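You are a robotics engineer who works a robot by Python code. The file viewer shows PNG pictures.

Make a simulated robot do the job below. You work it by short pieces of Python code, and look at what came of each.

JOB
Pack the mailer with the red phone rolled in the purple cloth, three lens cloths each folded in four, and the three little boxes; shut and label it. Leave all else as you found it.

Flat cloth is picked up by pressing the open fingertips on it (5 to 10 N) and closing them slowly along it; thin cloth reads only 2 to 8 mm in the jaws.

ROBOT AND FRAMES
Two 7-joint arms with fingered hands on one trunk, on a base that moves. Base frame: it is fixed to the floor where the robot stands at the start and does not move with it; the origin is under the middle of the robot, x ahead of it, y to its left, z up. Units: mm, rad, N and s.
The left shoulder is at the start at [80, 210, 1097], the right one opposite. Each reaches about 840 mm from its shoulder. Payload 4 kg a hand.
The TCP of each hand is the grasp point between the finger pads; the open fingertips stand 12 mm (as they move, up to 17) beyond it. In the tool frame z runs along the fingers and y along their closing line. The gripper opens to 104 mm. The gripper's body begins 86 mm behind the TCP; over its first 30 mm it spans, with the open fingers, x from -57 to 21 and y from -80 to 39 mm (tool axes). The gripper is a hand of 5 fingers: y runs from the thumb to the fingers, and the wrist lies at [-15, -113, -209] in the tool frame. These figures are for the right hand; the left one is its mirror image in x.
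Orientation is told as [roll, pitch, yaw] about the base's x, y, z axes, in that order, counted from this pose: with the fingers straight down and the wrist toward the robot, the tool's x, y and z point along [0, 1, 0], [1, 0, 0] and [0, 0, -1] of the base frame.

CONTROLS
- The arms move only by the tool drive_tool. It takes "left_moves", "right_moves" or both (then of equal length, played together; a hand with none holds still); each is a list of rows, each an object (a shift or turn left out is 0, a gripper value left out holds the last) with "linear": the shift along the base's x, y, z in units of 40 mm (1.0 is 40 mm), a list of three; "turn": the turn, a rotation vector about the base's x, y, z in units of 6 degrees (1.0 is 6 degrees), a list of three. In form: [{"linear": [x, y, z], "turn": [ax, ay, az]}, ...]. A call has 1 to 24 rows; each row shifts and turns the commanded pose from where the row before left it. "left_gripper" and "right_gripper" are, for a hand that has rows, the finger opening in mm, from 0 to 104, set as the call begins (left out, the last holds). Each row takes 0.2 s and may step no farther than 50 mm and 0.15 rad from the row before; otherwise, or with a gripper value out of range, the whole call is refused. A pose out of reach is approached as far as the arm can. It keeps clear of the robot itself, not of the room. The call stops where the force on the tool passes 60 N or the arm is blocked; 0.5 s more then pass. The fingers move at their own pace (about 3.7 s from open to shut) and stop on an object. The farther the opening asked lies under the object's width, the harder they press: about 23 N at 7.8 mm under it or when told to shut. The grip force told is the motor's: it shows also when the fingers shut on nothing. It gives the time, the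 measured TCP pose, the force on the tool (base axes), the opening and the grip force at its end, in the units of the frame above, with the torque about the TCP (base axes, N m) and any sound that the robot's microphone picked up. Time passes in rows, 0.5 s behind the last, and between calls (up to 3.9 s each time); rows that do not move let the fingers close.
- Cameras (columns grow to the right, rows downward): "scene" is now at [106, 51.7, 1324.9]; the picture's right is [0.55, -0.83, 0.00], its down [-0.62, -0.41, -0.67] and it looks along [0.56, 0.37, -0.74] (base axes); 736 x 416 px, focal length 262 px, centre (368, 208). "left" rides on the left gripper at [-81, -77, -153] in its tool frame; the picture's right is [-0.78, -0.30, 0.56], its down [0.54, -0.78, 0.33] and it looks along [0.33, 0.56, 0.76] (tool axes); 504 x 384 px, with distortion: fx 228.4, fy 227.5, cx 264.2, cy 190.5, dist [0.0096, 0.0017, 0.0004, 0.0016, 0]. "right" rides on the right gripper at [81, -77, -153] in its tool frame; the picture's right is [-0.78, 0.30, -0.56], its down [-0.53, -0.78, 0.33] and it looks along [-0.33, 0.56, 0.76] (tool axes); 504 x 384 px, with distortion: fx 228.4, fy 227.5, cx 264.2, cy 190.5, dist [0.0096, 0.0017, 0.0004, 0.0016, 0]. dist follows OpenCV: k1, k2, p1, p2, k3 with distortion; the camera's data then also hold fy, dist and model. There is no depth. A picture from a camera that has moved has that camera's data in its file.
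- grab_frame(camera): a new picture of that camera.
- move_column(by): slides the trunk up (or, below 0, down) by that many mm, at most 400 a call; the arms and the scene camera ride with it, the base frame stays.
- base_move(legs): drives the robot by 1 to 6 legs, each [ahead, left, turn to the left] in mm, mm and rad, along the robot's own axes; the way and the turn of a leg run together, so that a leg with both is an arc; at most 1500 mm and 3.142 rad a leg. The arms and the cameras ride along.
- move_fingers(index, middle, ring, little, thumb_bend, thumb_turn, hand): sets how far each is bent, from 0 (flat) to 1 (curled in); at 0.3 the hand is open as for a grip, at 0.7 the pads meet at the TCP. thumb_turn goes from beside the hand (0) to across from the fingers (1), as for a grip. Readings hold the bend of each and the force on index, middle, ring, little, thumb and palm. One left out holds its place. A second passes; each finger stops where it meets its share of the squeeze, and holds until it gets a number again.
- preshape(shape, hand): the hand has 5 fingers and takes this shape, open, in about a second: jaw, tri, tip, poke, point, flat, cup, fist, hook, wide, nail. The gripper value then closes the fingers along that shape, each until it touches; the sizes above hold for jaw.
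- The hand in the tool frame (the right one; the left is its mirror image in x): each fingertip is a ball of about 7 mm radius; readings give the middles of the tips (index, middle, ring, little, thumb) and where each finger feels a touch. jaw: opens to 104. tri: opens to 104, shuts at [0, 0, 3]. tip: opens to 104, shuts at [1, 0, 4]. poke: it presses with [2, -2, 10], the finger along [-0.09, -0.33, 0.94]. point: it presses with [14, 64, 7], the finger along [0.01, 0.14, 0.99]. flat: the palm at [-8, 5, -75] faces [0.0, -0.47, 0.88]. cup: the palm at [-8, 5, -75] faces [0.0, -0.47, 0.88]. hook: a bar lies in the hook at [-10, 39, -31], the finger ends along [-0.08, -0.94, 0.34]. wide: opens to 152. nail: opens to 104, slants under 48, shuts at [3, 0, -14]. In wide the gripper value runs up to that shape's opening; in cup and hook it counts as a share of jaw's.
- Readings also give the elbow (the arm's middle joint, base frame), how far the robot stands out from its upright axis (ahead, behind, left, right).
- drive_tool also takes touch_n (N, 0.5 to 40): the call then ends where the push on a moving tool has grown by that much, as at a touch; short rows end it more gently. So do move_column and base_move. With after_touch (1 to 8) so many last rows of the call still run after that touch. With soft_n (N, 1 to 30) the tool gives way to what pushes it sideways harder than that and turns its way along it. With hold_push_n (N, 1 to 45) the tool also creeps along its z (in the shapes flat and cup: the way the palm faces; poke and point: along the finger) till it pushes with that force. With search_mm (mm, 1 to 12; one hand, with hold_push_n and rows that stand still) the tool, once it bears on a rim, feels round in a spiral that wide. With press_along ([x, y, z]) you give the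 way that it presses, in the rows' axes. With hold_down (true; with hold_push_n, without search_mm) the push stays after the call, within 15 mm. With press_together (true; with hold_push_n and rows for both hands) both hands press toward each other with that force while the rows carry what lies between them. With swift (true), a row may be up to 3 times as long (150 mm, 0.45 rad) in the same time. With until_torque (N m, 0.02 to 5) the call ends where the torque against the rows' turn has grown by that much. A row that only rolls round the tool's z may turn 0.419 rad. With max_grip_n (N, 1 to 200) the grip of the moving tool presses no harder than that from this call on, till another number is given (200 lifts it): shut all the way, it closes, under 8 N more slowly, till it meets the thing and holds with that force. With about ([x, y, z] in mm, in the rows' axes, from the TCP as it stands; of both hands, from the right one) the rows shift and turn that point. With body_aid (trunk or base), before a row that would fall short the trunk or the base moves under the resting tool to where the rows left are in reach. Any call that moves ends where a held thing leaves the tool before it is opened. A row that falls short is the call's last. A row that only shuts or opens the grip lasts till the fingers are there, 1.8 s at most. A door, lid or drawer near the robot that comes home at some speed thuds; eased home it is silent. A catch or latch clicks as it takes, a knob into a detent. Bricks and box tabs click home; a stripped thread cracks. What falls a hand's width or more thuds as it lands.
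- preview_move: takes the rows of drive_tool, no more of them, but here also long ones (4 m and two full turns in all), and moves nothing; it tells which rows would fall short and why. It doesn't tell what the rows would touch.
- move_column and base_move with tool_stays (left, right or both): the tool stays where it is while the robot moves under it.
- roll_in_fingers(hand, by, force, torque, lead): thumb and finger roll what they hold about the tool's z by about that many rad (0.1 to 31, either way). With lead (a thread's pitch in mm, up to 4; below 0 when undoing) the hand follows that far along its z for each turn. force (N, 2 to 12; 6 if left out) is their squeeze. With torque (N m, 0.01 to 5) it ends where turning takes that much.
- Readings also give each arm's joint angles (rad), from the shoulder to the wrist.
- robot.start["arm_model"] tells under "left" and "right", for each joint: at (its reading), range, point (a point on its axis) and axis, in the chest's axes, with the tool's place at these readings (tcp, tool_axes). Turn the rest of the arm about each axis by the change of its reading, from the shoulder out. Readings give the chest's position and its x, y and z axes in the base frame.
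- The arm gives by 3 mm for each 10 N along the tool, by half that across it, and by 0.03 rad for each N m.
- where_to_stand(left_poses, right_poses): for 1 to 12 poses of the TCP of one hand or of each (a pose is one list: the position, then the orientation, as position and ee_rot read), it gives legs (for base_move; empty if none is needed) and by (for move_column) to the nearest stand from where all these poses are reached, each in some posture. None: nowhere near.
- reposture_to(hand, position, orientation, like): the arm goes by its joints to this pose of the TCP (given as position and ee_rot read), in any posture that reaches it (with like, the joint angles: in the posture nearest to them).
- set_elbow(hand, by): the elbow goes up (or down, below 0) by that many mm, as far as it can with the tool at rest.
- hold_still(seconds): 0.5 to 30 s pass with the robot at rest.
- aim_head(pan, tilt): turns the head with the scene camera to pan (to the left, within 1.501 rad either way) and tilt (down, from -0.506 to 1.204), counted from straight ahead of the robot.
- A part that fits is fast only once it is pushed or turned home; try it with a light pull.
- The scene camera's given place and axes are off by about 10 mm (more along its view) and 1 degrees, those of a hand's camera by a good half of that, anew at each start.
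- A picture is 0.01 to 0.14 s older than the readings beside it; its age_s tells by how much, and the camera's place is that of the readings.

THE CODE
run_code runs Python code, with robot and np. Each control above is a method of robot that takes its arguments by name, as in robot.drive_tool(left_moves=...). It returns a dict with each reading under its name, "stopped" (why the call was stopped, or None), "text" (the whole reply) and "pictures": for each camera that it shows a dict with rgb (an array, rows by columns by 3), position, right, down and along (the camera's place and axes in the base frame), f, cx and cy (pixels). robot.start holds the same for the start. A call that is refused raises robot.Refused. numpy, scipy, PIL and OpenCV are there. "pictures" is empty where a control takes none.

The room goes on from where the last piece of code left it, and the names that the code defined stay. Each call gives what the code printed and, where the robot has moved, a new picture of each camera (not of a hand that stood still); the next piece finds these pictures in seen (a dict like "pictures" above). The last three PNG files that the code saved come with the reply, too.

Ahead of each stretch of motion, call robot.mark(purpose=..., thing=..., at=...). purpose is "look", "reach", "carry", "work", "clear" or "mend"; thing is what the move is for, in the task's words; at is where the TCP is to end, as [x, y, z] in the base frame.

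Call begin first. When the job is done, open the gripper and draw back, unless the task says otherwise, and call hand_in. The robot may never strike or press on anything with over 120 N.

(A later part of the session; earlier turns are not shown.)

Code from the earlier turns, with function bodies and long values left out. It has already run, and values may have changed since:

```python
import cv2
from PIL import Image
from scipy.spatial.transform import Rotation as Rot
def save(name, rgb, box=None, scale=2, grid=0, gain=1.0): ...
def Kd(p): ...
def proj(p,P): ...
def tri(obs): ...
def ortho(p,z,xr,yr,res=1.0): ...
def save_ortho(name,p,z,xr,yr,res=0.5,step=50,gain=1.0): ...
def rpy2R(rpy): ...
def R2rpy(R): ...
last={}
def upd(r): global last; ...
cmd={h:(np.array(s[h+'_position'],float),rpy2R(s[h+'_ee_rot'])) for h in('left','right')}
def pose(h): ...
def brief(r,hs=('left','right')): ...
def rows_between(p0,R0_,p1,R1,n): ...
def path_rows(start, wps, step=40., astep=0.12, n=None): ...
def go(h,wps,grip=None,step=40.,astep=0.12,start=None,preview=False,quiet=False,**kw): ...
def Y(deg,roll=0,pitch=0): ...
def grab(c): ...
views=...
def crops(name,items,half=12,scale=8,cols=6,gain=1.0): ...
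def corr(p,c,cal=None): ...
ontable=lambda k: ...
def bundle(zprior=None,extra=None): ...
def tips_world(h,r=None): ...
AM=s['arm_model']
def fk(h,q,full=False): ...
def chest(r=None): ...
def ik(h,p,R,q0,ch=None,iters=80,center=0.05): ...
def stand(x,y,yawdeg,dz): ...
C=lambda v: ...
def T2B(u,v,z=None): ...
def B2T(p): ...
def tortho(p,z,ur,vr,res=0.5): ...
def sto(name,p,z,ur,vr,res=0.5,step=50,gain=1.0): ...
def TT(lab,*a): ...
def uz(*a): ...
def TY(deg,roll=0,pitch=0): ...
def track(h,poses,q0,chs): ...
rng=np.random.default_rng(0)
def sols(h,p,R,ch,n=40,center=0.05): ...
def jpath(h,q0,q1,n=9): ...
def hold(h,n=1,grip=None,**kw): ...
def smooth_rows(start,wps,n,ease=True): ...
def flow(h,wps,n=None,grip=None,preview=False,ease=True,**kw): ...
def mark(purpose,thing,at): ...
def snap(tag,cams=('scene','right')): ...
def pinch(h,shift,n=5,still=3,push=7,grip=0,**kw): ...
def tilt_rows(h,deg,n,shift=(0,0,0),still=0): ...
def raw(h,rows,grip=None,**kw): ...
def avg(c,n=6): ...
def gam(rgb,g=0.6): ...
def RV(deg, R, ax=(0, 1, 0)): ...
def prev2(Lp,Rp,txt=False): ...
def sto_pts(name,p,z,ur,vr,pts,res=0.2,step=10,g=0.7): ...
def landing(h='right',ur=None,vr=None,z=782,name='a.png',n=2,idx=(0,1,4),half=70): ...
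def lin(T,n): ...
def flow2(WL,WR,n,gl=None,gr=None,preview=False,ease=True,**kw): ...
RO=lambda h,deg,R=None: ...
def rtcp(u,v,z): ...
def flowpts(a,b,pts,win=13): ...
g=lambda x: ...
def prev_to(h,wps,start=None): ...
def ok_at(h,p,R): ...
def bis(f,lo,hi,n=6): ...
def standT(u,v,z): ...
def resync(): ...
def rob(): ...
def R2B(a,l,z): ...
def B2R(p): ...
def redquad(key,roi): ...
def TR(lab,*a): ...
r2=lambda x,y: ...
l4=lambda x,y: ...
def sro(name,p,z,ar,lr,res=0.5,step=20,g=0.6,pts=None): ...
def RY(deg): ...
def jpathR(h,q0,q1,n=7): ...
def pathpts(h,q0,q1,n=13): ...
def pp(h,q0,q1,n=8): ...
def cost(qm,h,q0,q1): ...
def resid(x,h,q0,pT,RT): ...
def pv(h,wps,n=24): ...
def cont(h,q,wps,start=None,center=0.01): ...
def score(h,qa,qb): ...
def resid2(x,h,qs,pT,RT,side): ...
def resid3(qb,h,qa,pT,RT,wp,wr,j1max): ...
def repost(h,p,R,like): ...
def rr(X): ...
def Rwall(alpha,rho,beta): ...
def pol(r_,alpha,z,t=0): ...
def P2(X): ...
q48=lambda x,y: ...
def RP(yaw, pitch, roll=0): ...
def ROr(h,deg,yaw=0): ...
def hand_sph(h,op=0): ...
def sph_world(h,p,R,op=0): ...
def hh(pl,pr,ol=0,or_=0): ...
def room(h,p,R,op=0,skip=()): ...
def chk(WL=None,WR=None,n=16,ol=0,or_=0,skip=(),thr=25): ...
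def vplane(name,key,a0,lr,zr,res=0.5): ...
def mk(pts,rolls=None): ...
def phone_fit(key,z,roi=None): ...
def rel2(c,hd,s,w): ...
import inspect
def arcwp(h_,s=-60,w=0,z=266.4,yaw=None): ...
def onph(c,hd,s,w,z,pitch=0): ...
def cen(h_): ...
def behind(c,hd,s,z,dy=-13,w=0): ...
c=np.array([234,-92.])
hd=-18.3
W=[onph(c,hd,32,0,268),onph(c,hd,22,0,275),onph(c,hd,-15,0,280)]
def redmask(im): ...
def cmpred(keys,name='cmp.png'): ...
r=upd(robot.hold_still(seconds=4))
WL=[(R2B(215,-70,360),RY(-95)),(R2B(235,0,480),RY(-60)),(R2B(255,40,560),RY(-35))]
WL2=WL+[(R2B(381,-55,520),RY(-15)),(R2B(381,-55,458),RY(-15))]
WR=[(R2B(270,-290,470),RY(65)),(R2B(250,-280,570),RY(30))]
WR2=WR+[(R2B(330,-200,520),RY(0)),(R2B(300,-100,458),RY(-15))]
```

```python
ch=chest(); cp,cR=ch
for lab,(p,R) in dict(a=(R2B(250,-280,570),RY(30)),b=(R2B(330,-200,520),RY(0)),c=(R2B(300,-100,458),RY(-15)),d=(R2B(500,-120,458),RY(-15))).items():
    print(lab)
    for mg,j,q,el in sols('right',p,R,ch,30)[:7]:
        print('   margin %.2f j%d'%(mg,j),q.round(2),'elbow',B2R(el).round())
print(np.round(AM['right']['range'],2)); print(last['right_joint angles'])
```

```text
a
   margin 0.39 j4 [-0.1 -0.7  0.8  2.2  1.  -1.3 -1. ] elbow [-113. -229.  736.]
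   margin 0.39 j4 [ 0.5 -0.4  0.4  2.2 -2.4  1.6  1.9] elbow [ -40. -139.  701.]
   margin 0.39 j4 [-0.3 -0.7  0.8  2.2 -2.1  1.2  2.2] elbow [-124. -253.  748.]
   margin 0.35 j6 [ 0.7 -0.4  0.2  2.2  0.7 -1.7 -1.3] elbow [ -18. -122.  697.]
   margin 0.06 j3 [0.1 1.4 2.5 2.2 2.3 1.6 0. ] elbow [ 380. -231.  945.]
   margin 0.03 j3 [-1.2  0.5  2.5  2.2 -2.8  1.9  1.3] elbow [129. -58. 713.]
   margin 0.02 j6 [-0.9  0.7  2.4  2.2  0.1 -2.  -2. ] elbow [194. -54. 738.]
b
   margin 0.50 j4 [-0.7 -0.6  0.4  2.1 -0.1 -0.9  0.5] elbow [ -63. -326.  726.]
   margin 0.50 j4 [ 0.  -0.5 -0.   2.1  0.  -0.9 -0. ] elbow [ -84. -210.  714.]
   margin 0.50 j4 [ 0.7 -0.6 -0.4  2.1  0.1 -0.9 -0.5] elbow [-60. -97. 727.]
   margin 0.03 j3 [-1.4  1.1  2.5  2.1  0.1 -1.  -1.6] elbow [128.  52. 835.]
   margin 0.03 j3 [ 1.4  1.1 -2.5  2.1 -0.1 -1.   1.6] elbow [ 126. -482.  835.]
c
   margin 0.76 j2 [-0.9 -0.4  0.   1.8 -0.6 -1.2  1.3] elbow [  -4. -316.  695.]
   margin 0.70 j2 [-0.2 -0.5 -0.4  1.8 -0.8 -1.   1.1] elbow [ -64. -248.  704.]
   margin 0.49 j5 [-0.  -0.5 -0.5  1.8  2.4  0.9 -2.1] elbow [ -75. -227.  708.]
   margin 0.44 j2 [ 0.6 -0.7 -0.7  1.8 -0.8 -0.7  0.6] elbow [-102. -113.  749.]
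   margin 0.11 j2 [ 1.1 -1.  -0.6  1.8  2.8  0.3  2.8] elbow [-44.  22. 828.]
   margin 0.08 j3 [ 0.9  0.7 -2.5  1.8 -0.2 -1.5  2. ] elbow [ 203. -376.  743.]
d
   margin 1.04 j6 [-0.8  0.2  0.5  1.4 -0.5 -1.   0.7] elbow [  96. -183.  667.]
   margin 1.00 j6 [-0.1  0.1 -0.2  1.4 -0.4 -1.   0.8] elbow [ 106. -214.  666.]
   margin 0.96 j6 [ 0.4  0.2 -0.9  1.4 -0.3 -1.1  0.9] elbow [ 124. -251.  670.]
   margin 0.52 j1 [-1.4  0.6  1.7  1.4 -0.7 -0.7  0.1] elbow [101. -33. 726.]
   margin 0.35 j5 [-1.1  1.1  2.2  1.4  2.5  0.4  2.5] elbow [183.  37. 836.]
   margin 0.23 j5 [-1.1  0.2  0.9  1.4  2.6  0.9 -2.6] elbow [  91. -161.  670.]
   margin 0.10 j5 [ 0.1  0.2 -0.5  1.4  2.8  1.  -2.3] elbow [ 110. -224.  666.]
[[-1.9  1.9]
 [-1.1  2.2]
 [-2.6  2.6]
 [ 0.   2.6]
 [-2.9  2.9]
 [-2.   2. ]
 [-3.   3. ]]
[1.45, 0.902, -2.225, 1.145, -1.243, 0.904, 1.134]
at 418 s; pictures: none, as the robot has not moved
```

```python
q0=np.array(last['right_joint angles'])
for lab,(p,R) in dict(a=(R2B(285,-280,500),RY(10)),b=(R2B(285,-300,480),RY(20))).items():
    for like in ([0,-0.5,0,2.1,0,-0.9,0],[0.4,-0.5,-0.3,2.1,0,-0.9,-0.3],[-0.5,-0.5,0.3,2.1,0,-0.9,0.3]):
        q,err,mg,j,el,wr=ik('right',p,R,like,ch,center=0)
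        print(lab,like,q.round(2),'err %.1f'%err,'el',B2R(el).round())
        jpathR('right',q0,q,6)
```

```text
a [0, -0.5, 0, 2.1, 0, -0.9, 0] [-0.2 -0.7  0.5  2.   0.7 -0.8 -0.6] err 0.0 el [-115. -245.  740.]
0.00 tcp [ 300. -291.  380.] z [0.0, 0.01, -1.0] el [  95. -457.  788.] wr [ 314. -406.  588.]
0.20 tcp [536. -68. 573.] z [0.61, 0.46, -0.64] el [ 137. -374.  716.] wr [ 403. -249.  652.]
0.40 tcp [610. -60. 711.] z [0.84, 0.34, -0.41] el [ 120. -278.  674.] wr [ 400. -174.  704.]
0.60 tcp [ 575. -129.  648.] z [0.73, 0.17, -0.67] el [  51. -211.  666.] wr [ 347. -172.  703.]
0.80 tcp [ 440. -193.  529.] z [0.34, 0.12, -0.93] el [ -40. -199.  690.] wr [ 260. -224.  682.]
1.00 tcp [ 285. -280.  500.] z [-0.0, 0.0, -1.0] el [-115. -245.  740.] wr [ 176. -314.  709.]
a [0.4, -0.5, -0.3, 2.1, 0, -0.9, -0.3] [ 0.3 -0.6  0.3  2.   0.6 -1.  -0.9] err 0.0 el [ -84. -164.  719.]
0.00 tcp [ 300. -291.  380.] z [0.0, 0.01, -1.0] el [  95. -457.  788.] wr [ 314. -406.  588.]
0.20 tcp [ 546. -115.  563.] z [0.67, 0.36, -0.65] el [ 124. -384.  721.] wr [ 396. -278.  650.]
0.40 tcp [ 631. -147.  699.] z [0.89, 0.12, -0.43] el [ 115. -297.  678.] wr [ 405. -222.  707.]
0.60 tcp [ 593. -232.  650.] z [0.72, -0.09, -0.69] el [  68. -219.  665.] wr [ 364. -227.  718.]
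0.80 tcp [ 457. -265.  541.] z [0.33, -0.05, -0.94] el [  -5. -172.  680.] wr [ 281. -262.  702.]
1.00 tcp [ 285. -280.  500.] z [-0.0, 0.0, -1.0] el [ -84. -164.  719.] wr [ 176. -314.  709.]
a [-0.5, -0.5, 0.3, 2.1, 0, -0.9, 0.3] [-0.7 -0.9  0.6  2.   0.5 -0.6 -0.1] err 0.0 el [-113. -354.  783.]
0.00 tcp [ 300. -291.  380.] z [0.0, 0.01, -1.0] el [  95. -457.  788.] wr [ 314. -406.  588.]
0.20 tcp [507. -11. 575.] z [0.5, 0.56, -0.66] el [ 146. -359.  710.] wr [ 401. -212.  648.]
0.40 tcp [552.  47. 709.] z [0.69, 0.61, -0.4] el [ 112. -256.  669.] wr [ 375. -112.  691.]
0.60 tcp [509.  -6. 633.] z [0.61, 0.49, -0.62] el [  16. -212.  672.] wr [ 298. -110.  677.]
0.80 tcp [ 380. -116.  507.] z [0.27, 0.32, -0.91] el [ -78. -253.  713.] wr [ 210. -190.  658.]
1.00 tcp [ 285. -280.  500.] z [-0.0, 0.0, -1.0] el [-113. -354.  783.] wr [ 176. -314.  709.]
b [0, -0.5, 0, 2.1, 0, -0.9, 0] [-0.4 -0.6  0.7  1.9  0.9 -0.9 -0.9] err 0.0 el [-102. -268.  733.]
0.00 tcp [ 300. -291.  380.] z [0.0, 0.01, -1.0] el [  95. -457.  788.] wr [ 314. -406.  588.]
0.20 tcp [551. -76. 578.] z [0.65, 0.44, -0.62] el [ 142. -373.  717.] wr [ 410. -253.  652.]
0.40 tcp [625. -77. 695.] z [0.85, 0.28, -0.44] el [ 126. -277.  675.] wr [ 409. -179.  696.]
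0.60 tcp [ 575. -140.  604.] z [0.66, 0.13, -0.74] el [  56. -213.  666.] wr [ 354. -180.  682.]
0.80 tcp [ 425. -200.  485.] z [0.25, 0.11, -0.96] el [ -34. -211.  688.] wr [ 263. -243.  655.]
1.00 tcp [ 285. -300.  480.] z [0.0, 0.0, -1.0] el [-102. -268.  733.] wr [ 184. -353.  689.]
b [0.4, -0.5, -0.3, 2.1, 0, -0.9, -0.3] [ 0.2 -0.5  0.5  1.9  0.8 -1.1 -1.1] err 0.0 el [ -61. -178.  703.]
0.00 tcp [ 300. -291.  380.] z [0.0, 0.01, -1.0] el [  95. -457.  788.] wr [ 314. -406.  588.]
0.20 tcp [ 565. -138.  565.] z [0.72, 0.3, -0.63] el [ 128. -387.  724.] wr [ 404. -290.  652.]
0.40 tcp [ 649. -190.  686.] z [0.89, -0.01, -0.45] el [ 124. -304.  682.] wr [ 418. -243.  705.]
0.60 tcp [ 598. -271.  617.] z [0.64, -0.19, -0.74] el [  82. -229.  665.] wr [ 379. -252.  709.]
0.80 tcp [ 453. -289.  506.] z [0.24, -0.09, -0.97] el [  14. -184.  674.] wr [ 295. -292.  685.]
1.00 tcp [ 285. -300.  480.] z [-0.0, 0.0, -1.0] el [ -61. -178.  703.] wr [ 184. -353.  689.]
b [-0.5, -0.5, 0.3, 2.1, 0, -0.9, 0.3] [-0.9 -1.   0.7  1.9  0.9 -0.5 -0.4] err 0.0 el [ -88. -406.  807.]
0.00 tcp [ 300. -291.  380.] z [0.0, 0.01, -1.0] el [  95. -457.  788.] wr [ 314. -406.  588.]
0.20 tcp [501.   8. 578.] z [0.48, 0.61, -0.63] el [ 149. -351.  706.] wr [ 401. -199.  641.]
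0.40 tcp [531.  75. 690.] z [0.64, 0.66, -0.4] el [ 104. -246.  667.] wr [361. -91. 669.]
0.60 tcp [466.  28. 584.] z [0.51, 0.55, -0.66] el [  -2. -219.  676.] wr [268. -93. 640.]
0.80 tcp [ 327. -108.  456.] z [0.17, 0.34, -0.93] el [ -87. -288.  727.] wr [ 179. -201.  618.]
1.00 tcp [ 285. -300.  480.] z [-0.0, 0.0, -1.0] el [ -88. -406.  807.] wr [ 184. -353.  689.]
at 418 s; pictures: none, as the robot has not moved
```

```python
def pvl(h,wps):
    # long rows, one per waypoint
    rows=[];p,R=cmd[h]
    for p1,R1 in wps:
        rows.append({'linear':list(map(float,(p1-p)/40)),'turn':list(map(float,np.degrees(Rot.from_matrix(R1@R.T).as_rotvec())/6))}); p,R=p1,R1
    return robot.preview_move(**{h+'_moves':rows})['text'].split('\n')[0][:420]
A=[(R2B(270,-290,470),RY(65)),(R2B(260,-280,560),RY(30))]
for mid in ([(R2B(480,-300,560),RY(30))],[(R2B(520,-250,540),RY(0))],[(R2B(550,-200,520),RY(-15))],[(R2B(450,-200,520),RY(-15))]):
    print(B2R(mid[0][0]),pvl('right',A+mid+[(R2B(400,-120,480),RY(-15)),(R2B(300,-100,458),RY(-15)),(R2B(300,-150,458),ROr('right',25,-15))]))
```

```text
[ 480. -300.  560.] right hand would fall short: row 4, 5, 6 (row 4: joint 5 at its end (1 is at the shoulder); short by 130.0 mm and 0.471 rad; another posture of the arm reaches the last pose; with body_aid the robot looks for a place from which the rows are in reach)
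[ 520. -250.  540.] right hand would fall short: row 3, 4, 5, 6 (row 3: joint 5, 7 at its end (1 is at the shoulder); short by 33.0 mm and 0.07 rad; another posture of the arm reaches the last pose; with body_aid the robot looks for a place from which the rows are in reach)
[ 550. -200.  520.] right hand would fall short: row 3, 4, 5, 6 (row 3: joint 5 at its end (1 is at the shoulder); short by 158.0 mm and 0.401 rad; another posture of the arm reaches the last pose; with body_aid the robot looks for a place from which the rows are in reach)
[ 450. -200.  520.] right hand would fall short: row 3, 4, 5, 6 (row 3: joint 5 at its end (1 is at the shoulder); short by 102.0 mm and 0.384 rad; another posture of the arm reaches the last pose; with body_aid the robot looks for a place from which the rows are in reach)
at 418 s; pictures: scene
```

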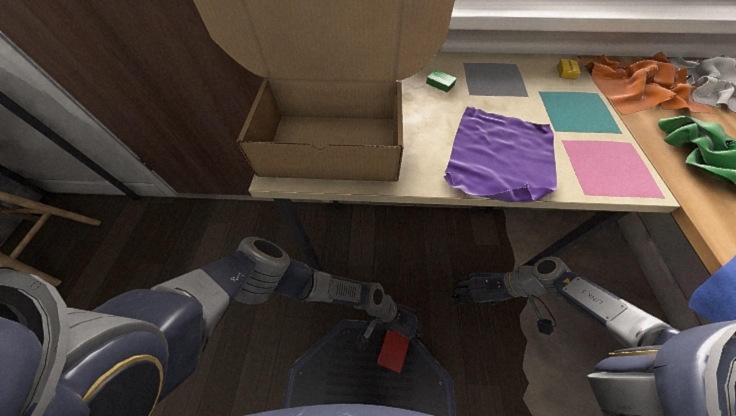

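```python
from scipy.optimize import minimize
cp,cR=chest()
def relpath(h,q0,q1,n=9):
    out=[]
    for t in np.linspace(0,1,n):
        p,R,pts,_=fk(h,q0*(1-t)+q1*t,True); out.append([B2R(cp+cR@x) for x in (p,pts[3],pts[5])]+[cR@R[:,2]])
    return np.array(out)
def cost(q1):
    Pp=relpath('right',q0,q1); t=Pp[:,0]
    L=np.linalg.norm(np.diff(t,axis=0),axis=1).sum()
    pen=0
    pen+=300*max(0,abs(q1[0])-0.7)+300*max(0,abs(q1[2])-1.0)+300*max(0,abs(q1[4])-0.8)+600*max(0,q1[5]+0.35)+300*max(0,abs(q1[6])-1.2)
    pen+=np.linalg.norm(t[-1]-[300,-280,520])*0.7
    pen+=3*max(0,(Pp[:,2,0]-330).max())+3*max(0,t[:,2].max()-600)+3*max(0,t[:,1].max()+150)+3*max(0,-t[:,1].min()-420)
    pen+=200*(1+Pp[-1,3,2])
    return L+pen
best=[]
for s_ in range(6):
    x0=np.array([0.3,-0.3,-0.3,1.3,0,-0.5,0])+rng.normal(0,0.3,7)
    o=minimize(cost,x0,method='Powell',options=dict(maxfev=900)); best.append((o.fun,o.x))
best.sort(key=lambda a:a[0])
for f_,x in best[:2]:
    print(round(f_),x.round(2)); jpathR('right',q0,x,6)
```

```text
844 [ 0.8  0.4 -1.9  0.6 -0.8 -0.3  1.2]
0.00 tcp [ 300. -291.  380.] z [0.0, 0.01, -1.0] el [  95. -457.  788.] wr [ 314. -406.  588.]
0.20 tcp [ 375. -261.  356.] z [0.15, -0.01, -0.99] el [ 123. -434.  764.] wr [ 338. -371.  564.]
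0.40 tcp [ 430. -238.  333.] z [0.24, -0.06, -0.97] el [ 144. -406.  742.] wr [ 351. -331.  538.]
0.60 tcp [ 459. -226.  308.] z [0.28, -0.15, -0.95] el [ 157. -376.  723.] wr [ 352. -290.  511.]
0.80 tcp [ 460. -225.  278.] z [0.26, -0.28, -0.93] el [ 162. -344.  706.] wr [ 339. -249.  482.]
1.00 tcp [ 432. -236.  248.] z [0.18, -0.42, -0.89] el [ 159. -313.  692.] wr [ 313. -212.  454.]
846 [ 0.7  0.1 -1.   0.9 -0.8 -0.4  1.2]
0.00 tcp [ 300. -291.  380.] z [0.0, 0.01, -1.0] el [  95. -457.  788.] wr [ 314. -406.  588.]
0.20 tcp [ 433. -218.  398.] z [0.26, 0.11, -0.96] el [ 119. -419.  748.] wr [ 362. -349.  585.]
0.40 tcp [ 522. -174.  422.] z [0.41, 0.15, -0.9] el [ 131. -373.  715.] wr [ 386. -295.  577.]
0.60 tcp [ 560. -159.  420.] z [0.44, 0.12, -0.89] el [ 129. -324.  690.] wr [ 389. -245.  561.]
0.80 tcp [ 542. -162.  377.] z [0.34, 0.06, -0.94] el [ 112. -277.  673.] wr [ 368. -202.  536.]
1.00 tcp [ 460. -169.  307.] z [0.1, 0.01, -0.99] el [  82. -237.  665.] wr [ 325. -166.  503.]
at 418 s; pictures: none, as the robot has not moved
```

```python
WL=[(R2B(215,-70,360),RY(-95)),(R2B(235,0,470),RY(-60)),(R2B(255,30,550),RY(-35))]
flow('left',WL,20,preview=True)
mark('carry','red phone',WL[-1][0])
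r=flow('left',WL,20)
print(r.get('left_touch'),last['stands out'])
views['L82']=('left',avg('left',3)); cmpred(['L79','L81','L82'])
cp,cR=chest(); ch=chest(); q0=np.array(last['right_joint angles'])
for p,R,like in ((R2B(380,-260,360),RY(10),[0.4,-0.2,-0.4,1.4,-0.2,-0.6,0.3]),(R2B(330,-260,370),RY(10),[0.3,-0.3,-0.2,1.4,-0.0,-0.5,0.0]),(R2B(300,-270,400),RP(10,5),[0.3,-0.4,-0.2,1.6,-0.0,-0.5,0.0])):
    q,err,mg,j,el,wr=ik('right',p,R,like,ch,center=0); print(q.round(2),err); jpathR('right',q0,q,6)
```

```text
20 rows, max step 25 mm 0.069 rad: every row is in reach
t 423.5 stopped: None
left pos [323.5, 276.1, 550.9] rot [0.007, 0.003, -0.51] F [-1.1, -0.8, -1.7] T [0.37, -0.35, -0.01] open 64.6 grip 22.0 ff [10.7, 6.5, 3.2, 0.1, 20.1, 0.0] elb [-70.0, 353.0, 758.0]
  > left joints allow a turn about the tool's z of: [1.745, 0.0]
   T: [351.8 238.9 550.9] q [0.342, -0.75, -0.62, 2.164, -0.086, -0.949, -0.567]
[[-6.2, 36.3, 4.8], [11.0, 36.6, 4.6], [28.0, 35.4, 0.1], None, [-0.1, -35.1, 3.9]] [360.0, 270.0, 290.0, 520.0]
[ 0.2 -0.2  0.1  1.3  0.6 -0.7 -0.9] 2.2034668923506083e-13
0.00 tcp [ 299. -291.  380.] z [0.0, 0.01, -1.0] el [  94. -457.  788.] wr [ 313. -406.  588.]
0.20 tcp [ 537. -163.  509.] z [0.62, 0.28, -0.74] el [ 131. -400.  735.] wr [ 400. -318.  628.]
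0.40 tcp [ 646. -172.  614.] z [0.86, 0.1, -0.51] el [ 139. -331.  695.] wr [ 430. -263.  656.]
0.60 tcp [ 642. -234.  574.] z [0.73, -0.14, -0.67] el [ 116. -264.  671.] wr [ 416. -244.  649.]
0.80 tcp [ 539. -259.  451.] z [0.36, -0.14, -0.92] el [  69. -215.  665.] wr [ 362. -254.  611.]
1.00 tcp [ 380. -260.  360.] z [0.0, -0.0, -1.0] el [   8. -194.  674.] wr [ 271. -294.  569.]
[-0.1 -0.4  0.3  1.5  0.6 -0.6 -0.8] 2.1084327132953036e-13
0.00 tcp [ 299. -291.  380.] z [0.0, 0.01, -1.0] el [  94. -457.  788.] wr [ 313. -406.  588.]
0.20 tcp [ 536. -119.  528.] z [0.6, 0.37, -0.71] el [ 138. -388.  727.] wr [ 405. -289.  633.]
0.40 tcp [ 633. -104.  639.] z [0.85, 0.24, -0.48] el [ 138. -307.  685.] wr [ 424. -217.  662.]
0.60 tcp [ 620. -158.  584.] z [0.74, 0.03, -0.67] el [  96. -238.  666.] wr [ 393. -195.  649.]
0.80 tcp [ 500. -200.  450.] z [0.37, -0.01, -0.93] el [  27. -204.  670.] wr [ 320. -219.  606.]
1.00 tcp [ 330. -260.  370.] z [0.0, -0.0, -1.0] el [ -46. -215.  692.] wr [ 221. -294.  579.]
[-0.4 -0.6  0.5  1.6  0.8 -0.4 -0.8] 3.1434126059054723e-13
0.00 tcp [ 299. -291.  380.] z [0.0, 0.01, -1.0] el [  94. -457.  788.] wr [ 313. -406.  588.]
0.20 tcp [522. -65. 548.] z [0.55, 0.49, -0.67] el [ 143. -374.  719.] wr [ 405. -254.  634.]
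0.40 tcp [597. -21. 665.] z [0.79, 0.45, -0.42] el [ 129. -280.  676.] wr [ 405. -163.  661.]
0.60 tcp [572. -65. 594.] z [0.72, 0.28, -0.63] el [  60. -218.  665.] wr [ 350. -140.  639.]
0.80 tcp [ 443. -137.  455.] z [0.38, 0.17, -0.91] el [ -28. -216.  685.] wr [ 258. -188.  596.]
1.00 tcp [ 300. -270.  400.] z [0.08, 0.02, -1.0] el [ -96. -272.  728.] wr [ 173. -308.  598.]
at 424 s; pictures: scene, left, cmp.png
```

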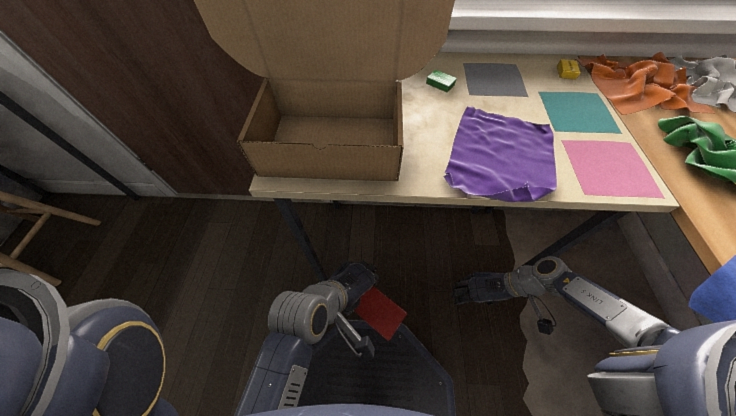

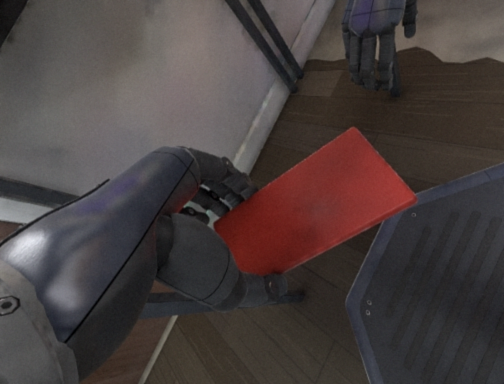

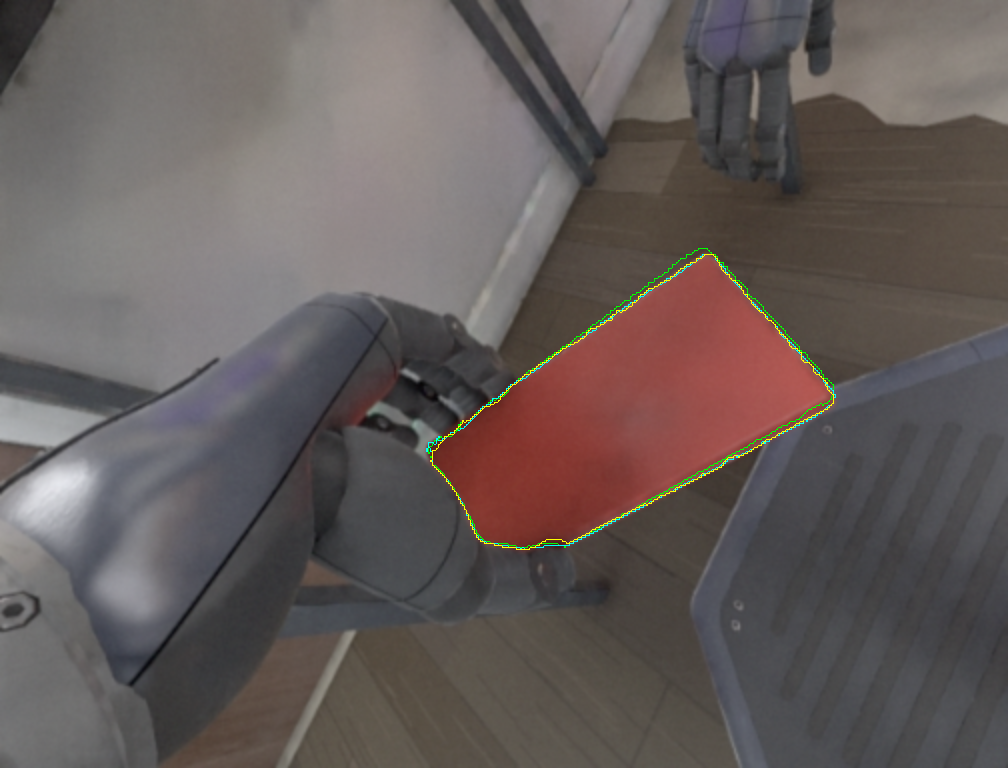

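```python
tail=[(R2B(270,-280,550),RY(10)),(R2B(480,-260,540),RY(0)),(R2B(550,-200,500),RY(-15)),(R2B(320,-200,458),RY(-15)),(R2B(300,-200,458),ROr('right',25,-15))]
cands={
 'yaw0 same':[(R2B(300,-290,380),RY(10))],
 'yaw0 low':[(R2B(300,-290,300),RY(10))],
 'fwd yaw90':[(R2B(400,-290,330),RY(80)),(R2B(380,-290,330),RY(10))],
 'out':[(R2B(300,-380,320),RY(80)),(R2B(300,-350,330),RY(10))],
 'pitch back':[(R2B(300,-290,330),RP(80,-25)),(R2B(300,-290,350),RP(10,-15))],
 'pitch back2':[(R2B(300,-330,380),RP(85,-40)),(R2B(300,-300,400),RP(10,-25))],
 'roll':[(R2B(270,-290,350),RP(50,-30))],
}
for k,v in cands.items(): print(k,':',pvl('right',v+tail)[:230])
```

```text
yaw0 same : right hand would fall short: row 3, 4, 5, 6 (row 3: joint 5, 7 at its end (1 is at the shoulder); short by 32.0 mm and 0.035 rad; another posture of the arm reaches the last pose; with body_aid the robot looks for a place from whi
yaw0 low : right hand would fall short: row 3, 4, 5, 6 (row 3: joint 5, 7 at its end (1 is at the shoulder); short by 32.0 mm and 0.035 rad; another posture of the arm reaches the last pose; with body_aid the robot looks for a place from whi
fwd yaw90 : right hand would fall short: row 4, 5, 6, 7 (row 4: joint 5, 7 at its end (1 is at the shoulder); short by 32.0 mm and 0.035 rad; another posture of the arm reaches the last pose; with body_aid the robot looks for a place from whi
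out : right hand would fall short: row 4, 5, 6, 7 (row 4: joint 5, 7 at its end (1 is at the shoulder); short by 32.0 mm and 0.035 rad; another posture of the arm reaches the last pose; with body_aid the robot looks for a place from whi
pitch back : right hand would fall short: row 2, 3, 4, 5, 6, 7 (row 2: joint 1, 7 at its end (1 is at the shoulder); short by 4.0 mm and 0.157 rad; another posture of the arm reaches the last pose; with body_aid the robot looks for a place fro
pitch back2 : right hand would fall short: row 2, 3, 4, 5, 6, 7 (row 2: joint 1, 7 at its end (1 is at the shoulder); short by 4.0 mm and 0.122 rad; another posture of the arm reaches the last pose; with body_aid the robot looks for a place fro
roll : right hand would fall short: row 3, 4, 5, 6 (row 3: joint 5, 7 at its end (1 is at the shoulder); short by 32.0 mm and 0.035 rad; another posture of the arm reaches the last pose; with body_aid the robot looks for a place from whi
at 424 s; pictures: scene
```

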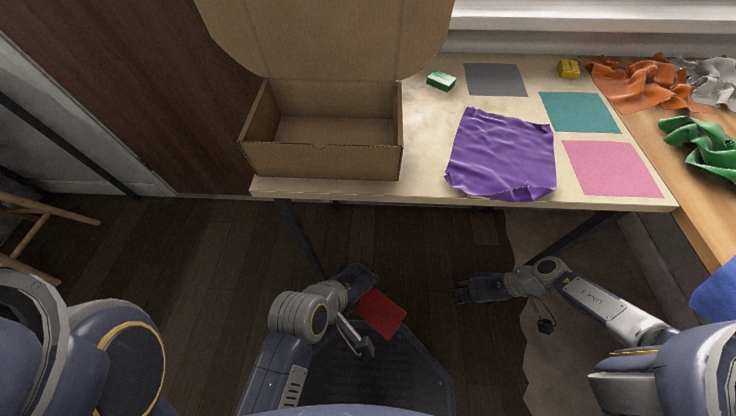

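```python
q1=np.array([0.55,0.05,-0.85,0.95,-0.55,-0.42,0.8])
jpathR('right',q0,q1,6)
p,R,_,_=fk('right',q1,True); pB=cp+cR@p; RB=cR@R
print(B2R(pB),np.degrees(R2rpy(RB)))
mark('mend','purple cloth',pB)
try:
    r=repost('right',pB,RB,q1)
    print(pvl('right',tail+[(R2B(300,-100,458),RY(-15))]))
except robot.Refused as e: print('refused',e)
```

```text
0.00 tcp [ 299. -291.  380.] z [0.0, 0.01, -1.0] el [  94. -457.  788.] wr [ 313. -406.  588.]
0.20 tcp [ 451. -202.  414.] z [0.32, 0.15, -0.93] el [ 124. -416.  746.] wr [ 370. -340.  591.]
0.40 tcp [ 548. -153.  453.] z [0.51, 0.18, -0.84] el [ 138. -366.  712.] wr [ 398. -278.  589.]
0.60 tcp [ 583. -141.  450.] z [0.53, 0.11, -0.84] el [ 133. -313.  686.] wr [ 399. -225.  576.]
0.80 tcp [ 550. -147.  394.] z [0.36, 0.02, -0.93] el [ 111. -265.  671.] wr [ 374. -183.  551.]
1.00 tcp [ 442. -153.  308.] z [0.02, -0.03, -1.0] el [  74. -227.  665.] wr [ 325. -155.  516.]
[ 442.3 -153.2  308.4] [-1.9 -1.1  2.6]
t 426.4 stopped: None
right pos [527.6, 113.4, 308.5] rot [-0.03, -0.019, 0.045] F [-0.5, -0.1, 1.9] T [-0.11, 0.19, 0.17] open 79.3 grip 0.1 ff [0.1, 0.0, 0.0, 0.0, 0.0, 0.0] elb [166.0, 7.0, 665.0]
  q [0.525, 0.037, -0.799, 0.96, -0.538, -0.408, 0.766] rel [ 441.5 -152.9  308.5]
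every row is in reach
at 426 s; pictures: scene, right
```

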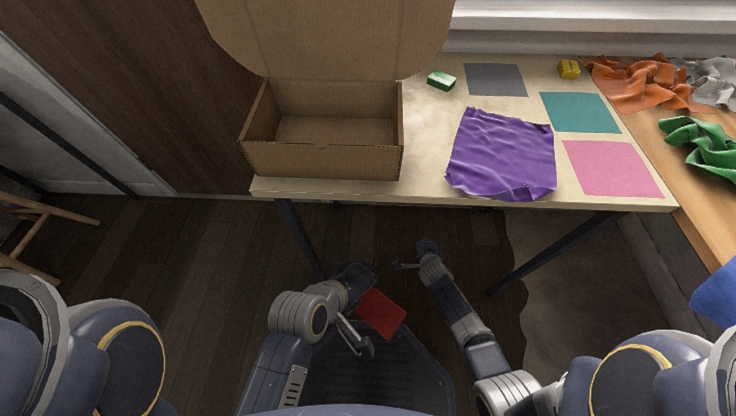

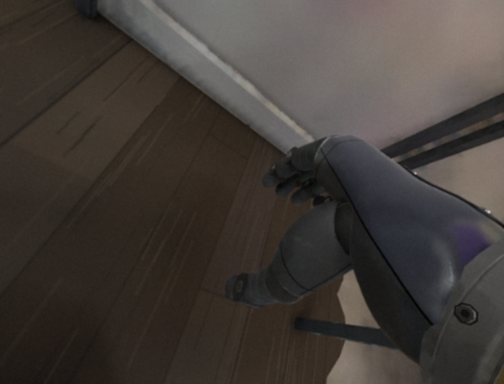

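```python
W=[(R2B(330,-240,400),RY(5)),(R2B(270,-290,550),RY(10))]
if flow('right',W,14,preview=True):
    mark('reach','purple cloth',W[-1][0])
    r=flow('right',W,14,grip=40)
print(r['text'])
```

```text
14 rows, max step 29 mm 0.024 rad: every row is in reach
t 429.8 stopped: None
right pos [370.7, -41.1, 550.1] rot [-0.003, 0.0, 0.279] F [-1.3, 0.5, 0.7] T [-0.08, -0.07, 0.0] open 39.8 grip 0.1 ff [0.1, 0.0, 0.0, 0.1, 0.0, 0.0] elb [4.0, 58.0, 722.0]
  > right joints allow a turn about the tool's z of: [0.0, -1.047]
   T: [364.  -81.5 550.1] q [0.284, -0.56, 0.407, 2.157, 0.691, -1.187, -0.876]
clock: 429.8
left_position: [323.1, 276.4, 550.6]
left_ee_rot: [0.005, 0.003, -0.511]
left_contact_force: [-1.1, -0.9, -2.1]
left_wrist_torque: [0.39, -0.34, 0.07]
left_opening: 64.6
left_grip_force: 22.2
left_shape: jaw
left_bend: [0.45, 0.45, 0.45, 0.5, 0.46, 0.99]
left_finger forces: [10.6, 6.5, 3.1, 0.1, 20.1, 0.0]
left_fingertips: [[-5.6, 39.3, 3.9], [11.4, 39.8, 3.9], [28.0, 40.3, -0.5], [43.4, 35.5, -12.5], [0.5, -39.6, 2.6]]
left_touch: [[-5.7, 35.7, 4.1], [11.0, 36.8, 4.7], [27.6, 35.1, 0.3], -, [-0.2, -35.6, 2.8]]
left_joint angles: [0.342, -0.75, -0.62, 2.162, -0.084, -0.949, -0.569]
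left_elbow: [-69.0, 353.0, 758.0]
right_position: [370.7, -41.1, 550.1]
right_ee_rot: [-0.003, 0.0, 0.279]
right_contact_force: [-1.3, 0.5, 0.7]
right_wrist_torque: [-0.08, -0.07, 0.0]
right_opening: 39.8
right_grip_force: 0.1
right_shape: jaw
right_bend: [0.55, 0.55, 0.54, 0.55, 0.55, 1.0]
right_finger forces: [0.1, 0.0, 0.0, 0.1, 0.0, 0.0]
right_fingertips: [[6.4, 27.1, 4.5], [-11.0, 26.9, 4.2], [-27.0, 27.8, 1.2], [-43.3, 30.8, -11.7], [0.0, -28.2, 3.3]]
right_joint angles: [0.284, -0.56, 0.407, 2.157, 0.691, -1.187, -0.876]
right_elbow: [4.0, 58.0, 722.0]
right joints allow a turn about the tool's z of: [0.0, -1.047]
trunk travel left (down, up): [-341.0, 499.0]
robot x, y, heading: [72.7, 220.1, 0.103]
stands out: [330.0, 270.0, 290.0, 380.0]
chest position: [73.6, 218.6, 966.1]
chest axes: [[0.9945, 0.1044, -0.0003], [-0.1044, 0.9945, 0.0005], [0.0004, -0.0004, 1.0]]
head pan, tilt: [0.051, 0.998]
at 430 s; pictures: scene, right
```

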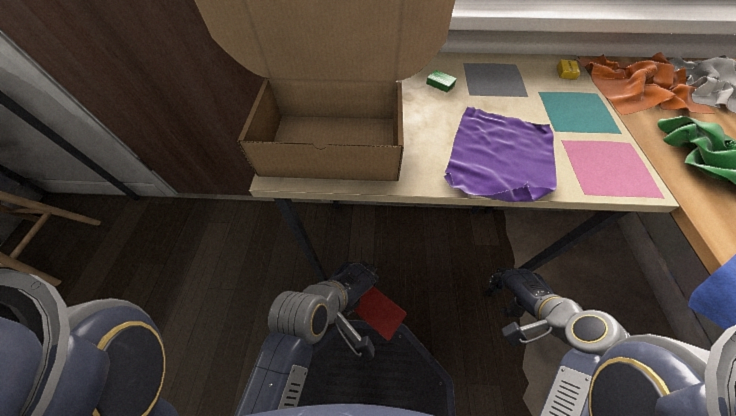

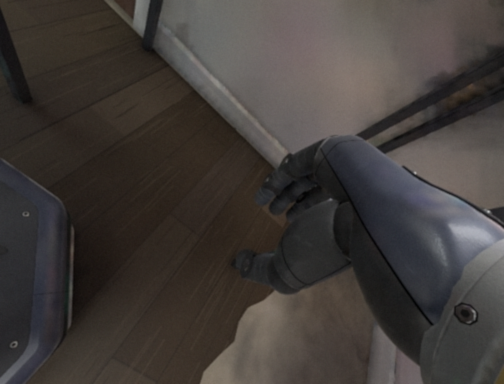

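```python
mark('carry','red phone',T2B(464,80,920))
r=upd(robot.move_column(by=370)); brief(r); resync()
if not r['stopped'] and r['left_opening']>60:
    o,th=rob(); tgt=B2R(T2B(209,50,0))
    r=upd(robot.base_move(legs=[[float(tgt[0]),float(tgt[1]),float(np.radians(6.3)-th)]])); brief(r); resync()
print(r['robot x, y, heading'],B2T([*r['robot x, y, heading'][:2],0]),r['chest position'],r.get('left_touch'))
views['S83']=('scene',avg('scene',4)); views['L83']=('left',avg('left',3)); views['R83']=('right',avg('right',3))
sto('top.png',C('S83'),781,(440,800),(-220,160),0.5,20)
```

```text
t 434.9 stopped: None
left pos [323.2, 275.9, 919.9] rot [0.007, 0.003, -0.511] F [-0.4, 0.4, -3.0] T [0.09, -0.29, -0.03] open 63.4 grip 21.8 ff [11.0, 6.0, 2.9, 0.0, 20.0, 0.0] elb [-69.0, 354.0, 1127.0]
right pos [370.3, -41.1, 919.7] rot [-0.003, 0.002, 0.279] F [-1.1, -0.5, 0.9] T [-0.02, -0.02, 0.07] open 39.8 grip 0.0 ff [0.0, 0.0, 0.0, 0.1, 0.0, 0.0] elb [4.0, 58.0, 1091.0]
t 436.3 stopped: None
left pos [455.8, 130.3, 920.1] rot [0.007, 0.007, -0.503] F [-1.0, -0.3, -2.4] T [0.08, -0.36, 0.07] open 63.4 grip 22.5 ff [11.0, 6.2, 2.9, 0.0, 19.8, 0.0] elb [59.0, 207.0, 1127.0]
right pos [505.7, -186.7, 918.6] rot [0.002, 0.004, 0.288] F [-0.4, 0.3, 0.1] T [-0.14, 0.05, 0.08] open 39.8 grip 0.1 ff [0.1, 0.0, 0.0, 0.0, 0.0, 0.1] elb [134.0, -88.0, 1092.0]
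[203.6, 72.9, 0.111] [210.4  50.1   0. ] [209.0, 67.1, 1335.3] [[-5.8, 34.3, 4.9], [11.3, 35.6, 4.4], [27.5, 35.0, 0.5], None, [-0.6, -36.2, 3.0]]
at 436 s; pictures: scene, right, left, top.png
```

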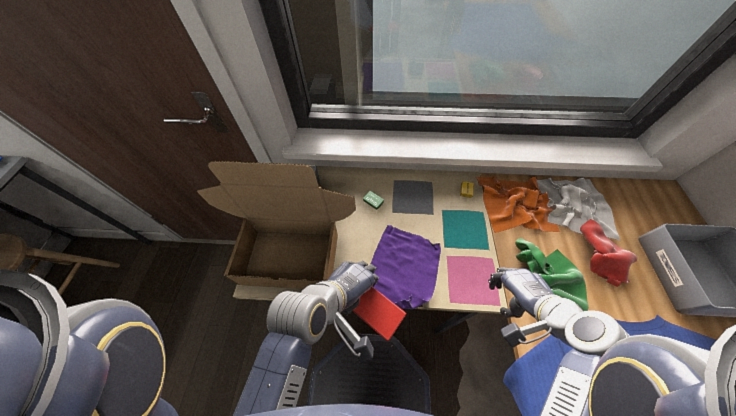

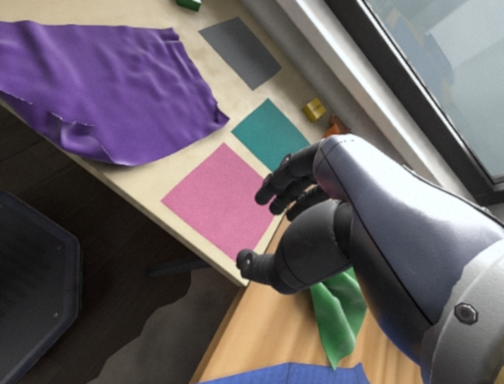

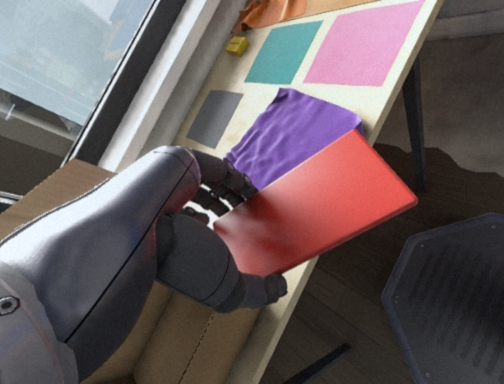

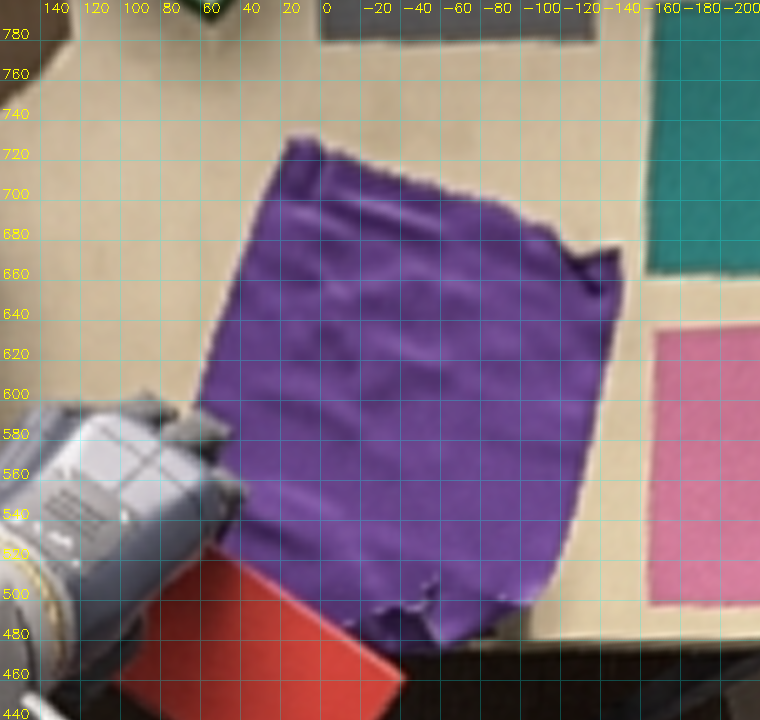

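```python
sto('top.png',C('R83'),781,(440,800),(-220,160),0.5,20)
save('r.png',gam(views['R83'][1]['rgb'],0.7),(0,0,250,190),4)
sto('top2.png',C('S70'),781,(440,800),(-220,160),0.5,20)
cmpred(['L79','L82','L83'],'cmp_.png') if False else None
```

```text
at 436 s; pictures: top.png, r.png, top2.png
```

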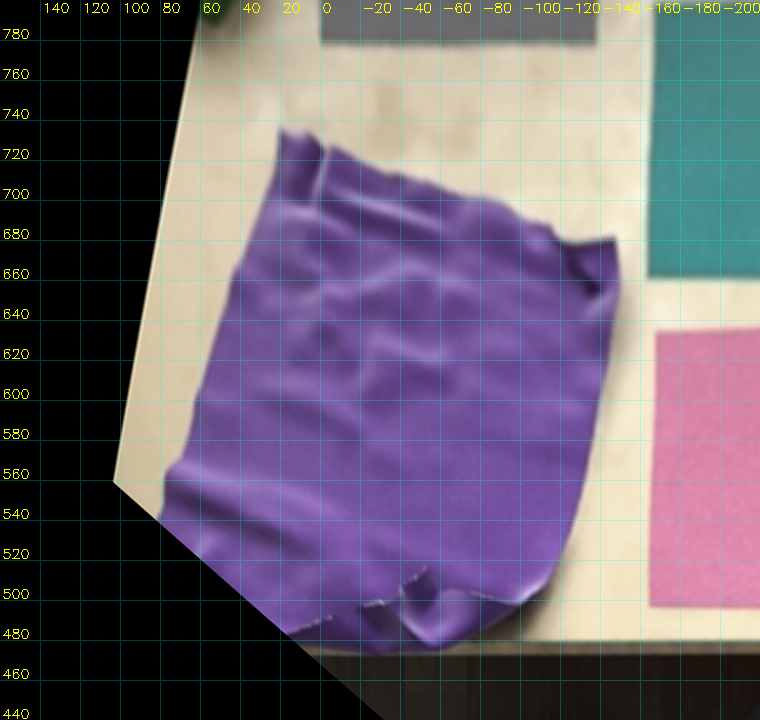

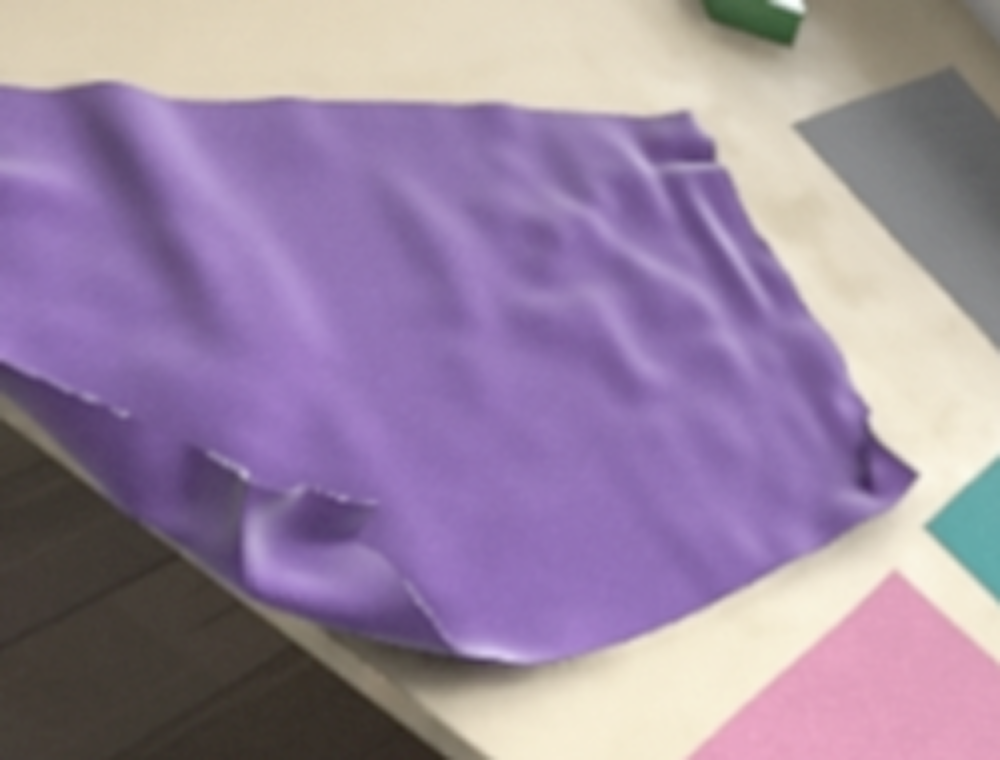

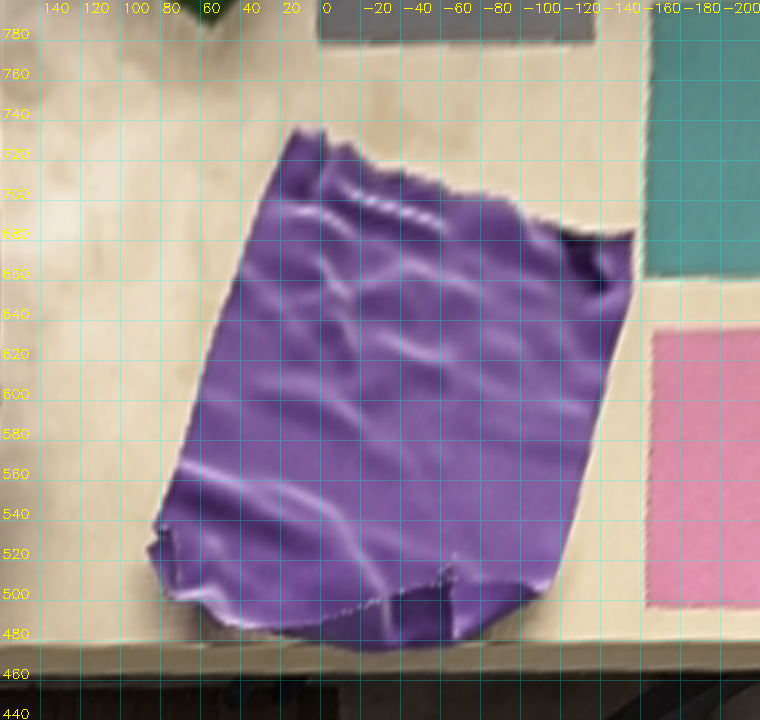

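```python
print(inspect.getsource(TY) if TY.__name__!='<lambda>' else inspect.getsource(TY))
pc=np.array([581,-32.]); ph=-15
def onc(sl,su,z,yaw=None,c_=None,h_=None):
    # sl: to the left along the phone's long axis, su: ahead across it
    c_=pc if c_ is None else c_; h_=ph if h_ is None else h_
    p=rel2(c_,h_,su,sl); return (T2B(p[0],p[1],z),TY(h_ if yaw is None else yaw))
W=[(T2B(545,30,900),TY(-24)),onc(32,0,850),onc(32,0,822)]
chk(W,None,14,65,40)
if flow('left',W,14,preview=True):
    mark('carry','red phone',onc(32,0,793)[0])
    r=flow('left',W,14)
views['S84']=('scene',avg('scene',4)); views['L84']=('left',avg('left',3)); views['R84']=('right',avg('right',3))
sto('top.png',C('R84'),821,(440,800),(-220,160),0.5,20)
```

```text
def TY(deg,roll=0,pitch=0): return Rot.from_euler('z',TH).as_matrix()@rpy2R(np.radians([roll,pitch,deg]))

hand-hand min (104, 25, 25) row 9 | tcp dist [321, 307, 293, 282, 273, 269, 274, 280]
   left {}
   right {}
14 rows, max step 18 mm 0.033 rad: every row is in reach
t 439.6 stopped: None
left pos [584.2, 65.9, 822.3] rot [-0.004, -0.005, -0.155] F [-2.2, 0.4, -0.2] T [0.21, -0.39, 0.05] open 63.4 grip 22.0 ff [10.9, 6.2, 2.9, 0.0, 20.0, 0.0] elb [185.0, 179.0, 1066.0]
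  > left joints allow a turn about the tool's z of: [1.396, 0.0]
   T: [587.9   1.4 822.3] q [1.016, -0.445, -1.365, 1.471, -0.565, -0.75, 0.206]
at 440 s; pictures: scene, left, top.png
```

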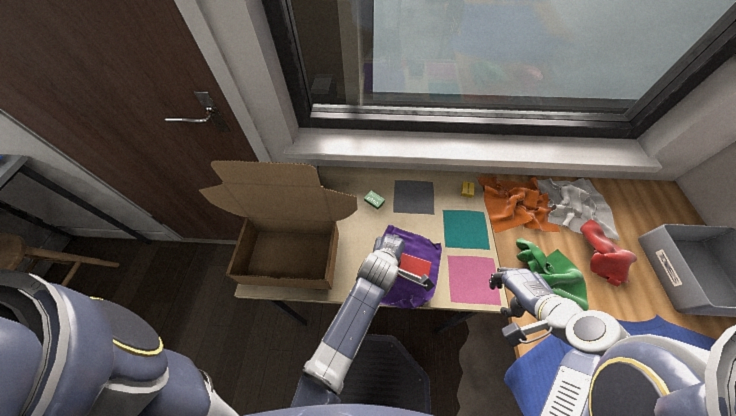

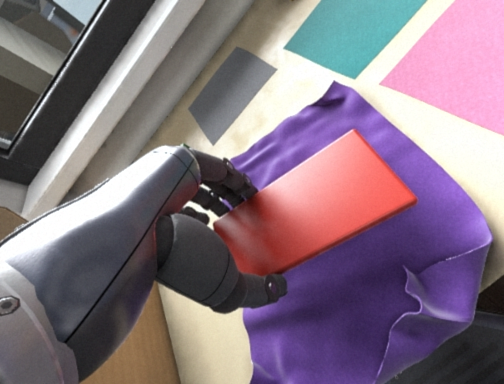

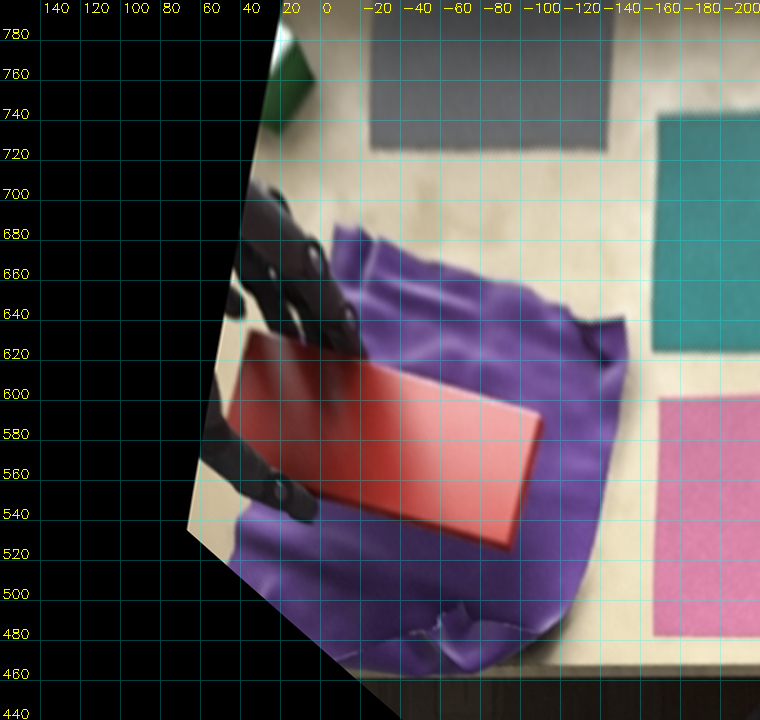

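```python
W=[onc(32,0,792.5)]
mark('carry','red phone',W[-1][0])
r=flow('left',W,7)
mark('clear','red phone',onc(32,0,835)[0])
r=hold('left',4,grip=86)
r=flow('left',[onc(34,0,835)],5,grip=92)
views['S85']=('scene',avg('scene',4)); views['L85']=('left',avg('left',3)); views['R85']=('right',avg('right',3))
sto('top.png',C('R85'),788,(440,800),(-220,160),0.5,20)
sto('top2.png',C('L85'),788,(440,800),(-220,160),0.5,20)
```

```text
t 441.3 stopped: None
left pos [583.5, 66.0, 792.5] rot [-0.004, -0.005, -0.155] F [-2.2, 0.1, -1.3] T [-0.09, -0.3, 0.01] open 63.1 grip 22.2 ff [11.4, 6.7, 3.2, 0.0, 21.2, 0.0] elb [189.0, 181.0, 1064.0]
  > left joints allow a turn about the tool's z of: [0.524, -1.745]
   T: [587.2   1.6 792.5] q [1.042, -0.429, -1.361, 1.368, -0.585, -0.66, 0.243]
t 443.2 stopped: None
left pos [584.1, 66.3, 792.6] rot [-0.005, -0.005, -0.155] F [-2.0, 0.0, 0.0] T [-0.09, -0.25, 0.0] open 78.8 grip 0.7 ff [0.1, 0.0, 0.1, 0.1, 0.0, 0.0] elb [190.0, 182.0, 1064.0]
  > left joints allow a turn about the tool's z of: [0.524, -1.745]
t 444.6 stopped: None
left pos [583.8, 67.1, 835.3] rot [-0.005, -0.005, -0.155] F [-0.7, 0.2, 0.4] T [0.01, -0.24, -0.06] open 92.2 grip 0.1 ff [0.0, 0.1, 0.0, 0.0, 0.0, 0.0] elb [183.0, 179.0, 1067.0]
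  > left joints allow a turn about the tool's z of: [1.396, 0.0]
   T: [587.6   2.6 835.3] q [1.004, -0.45, -1.365, 1.518, -0.553, -0.789, 0.187]
at 445 s; pictures: scene, left, top.png, top2.png
```

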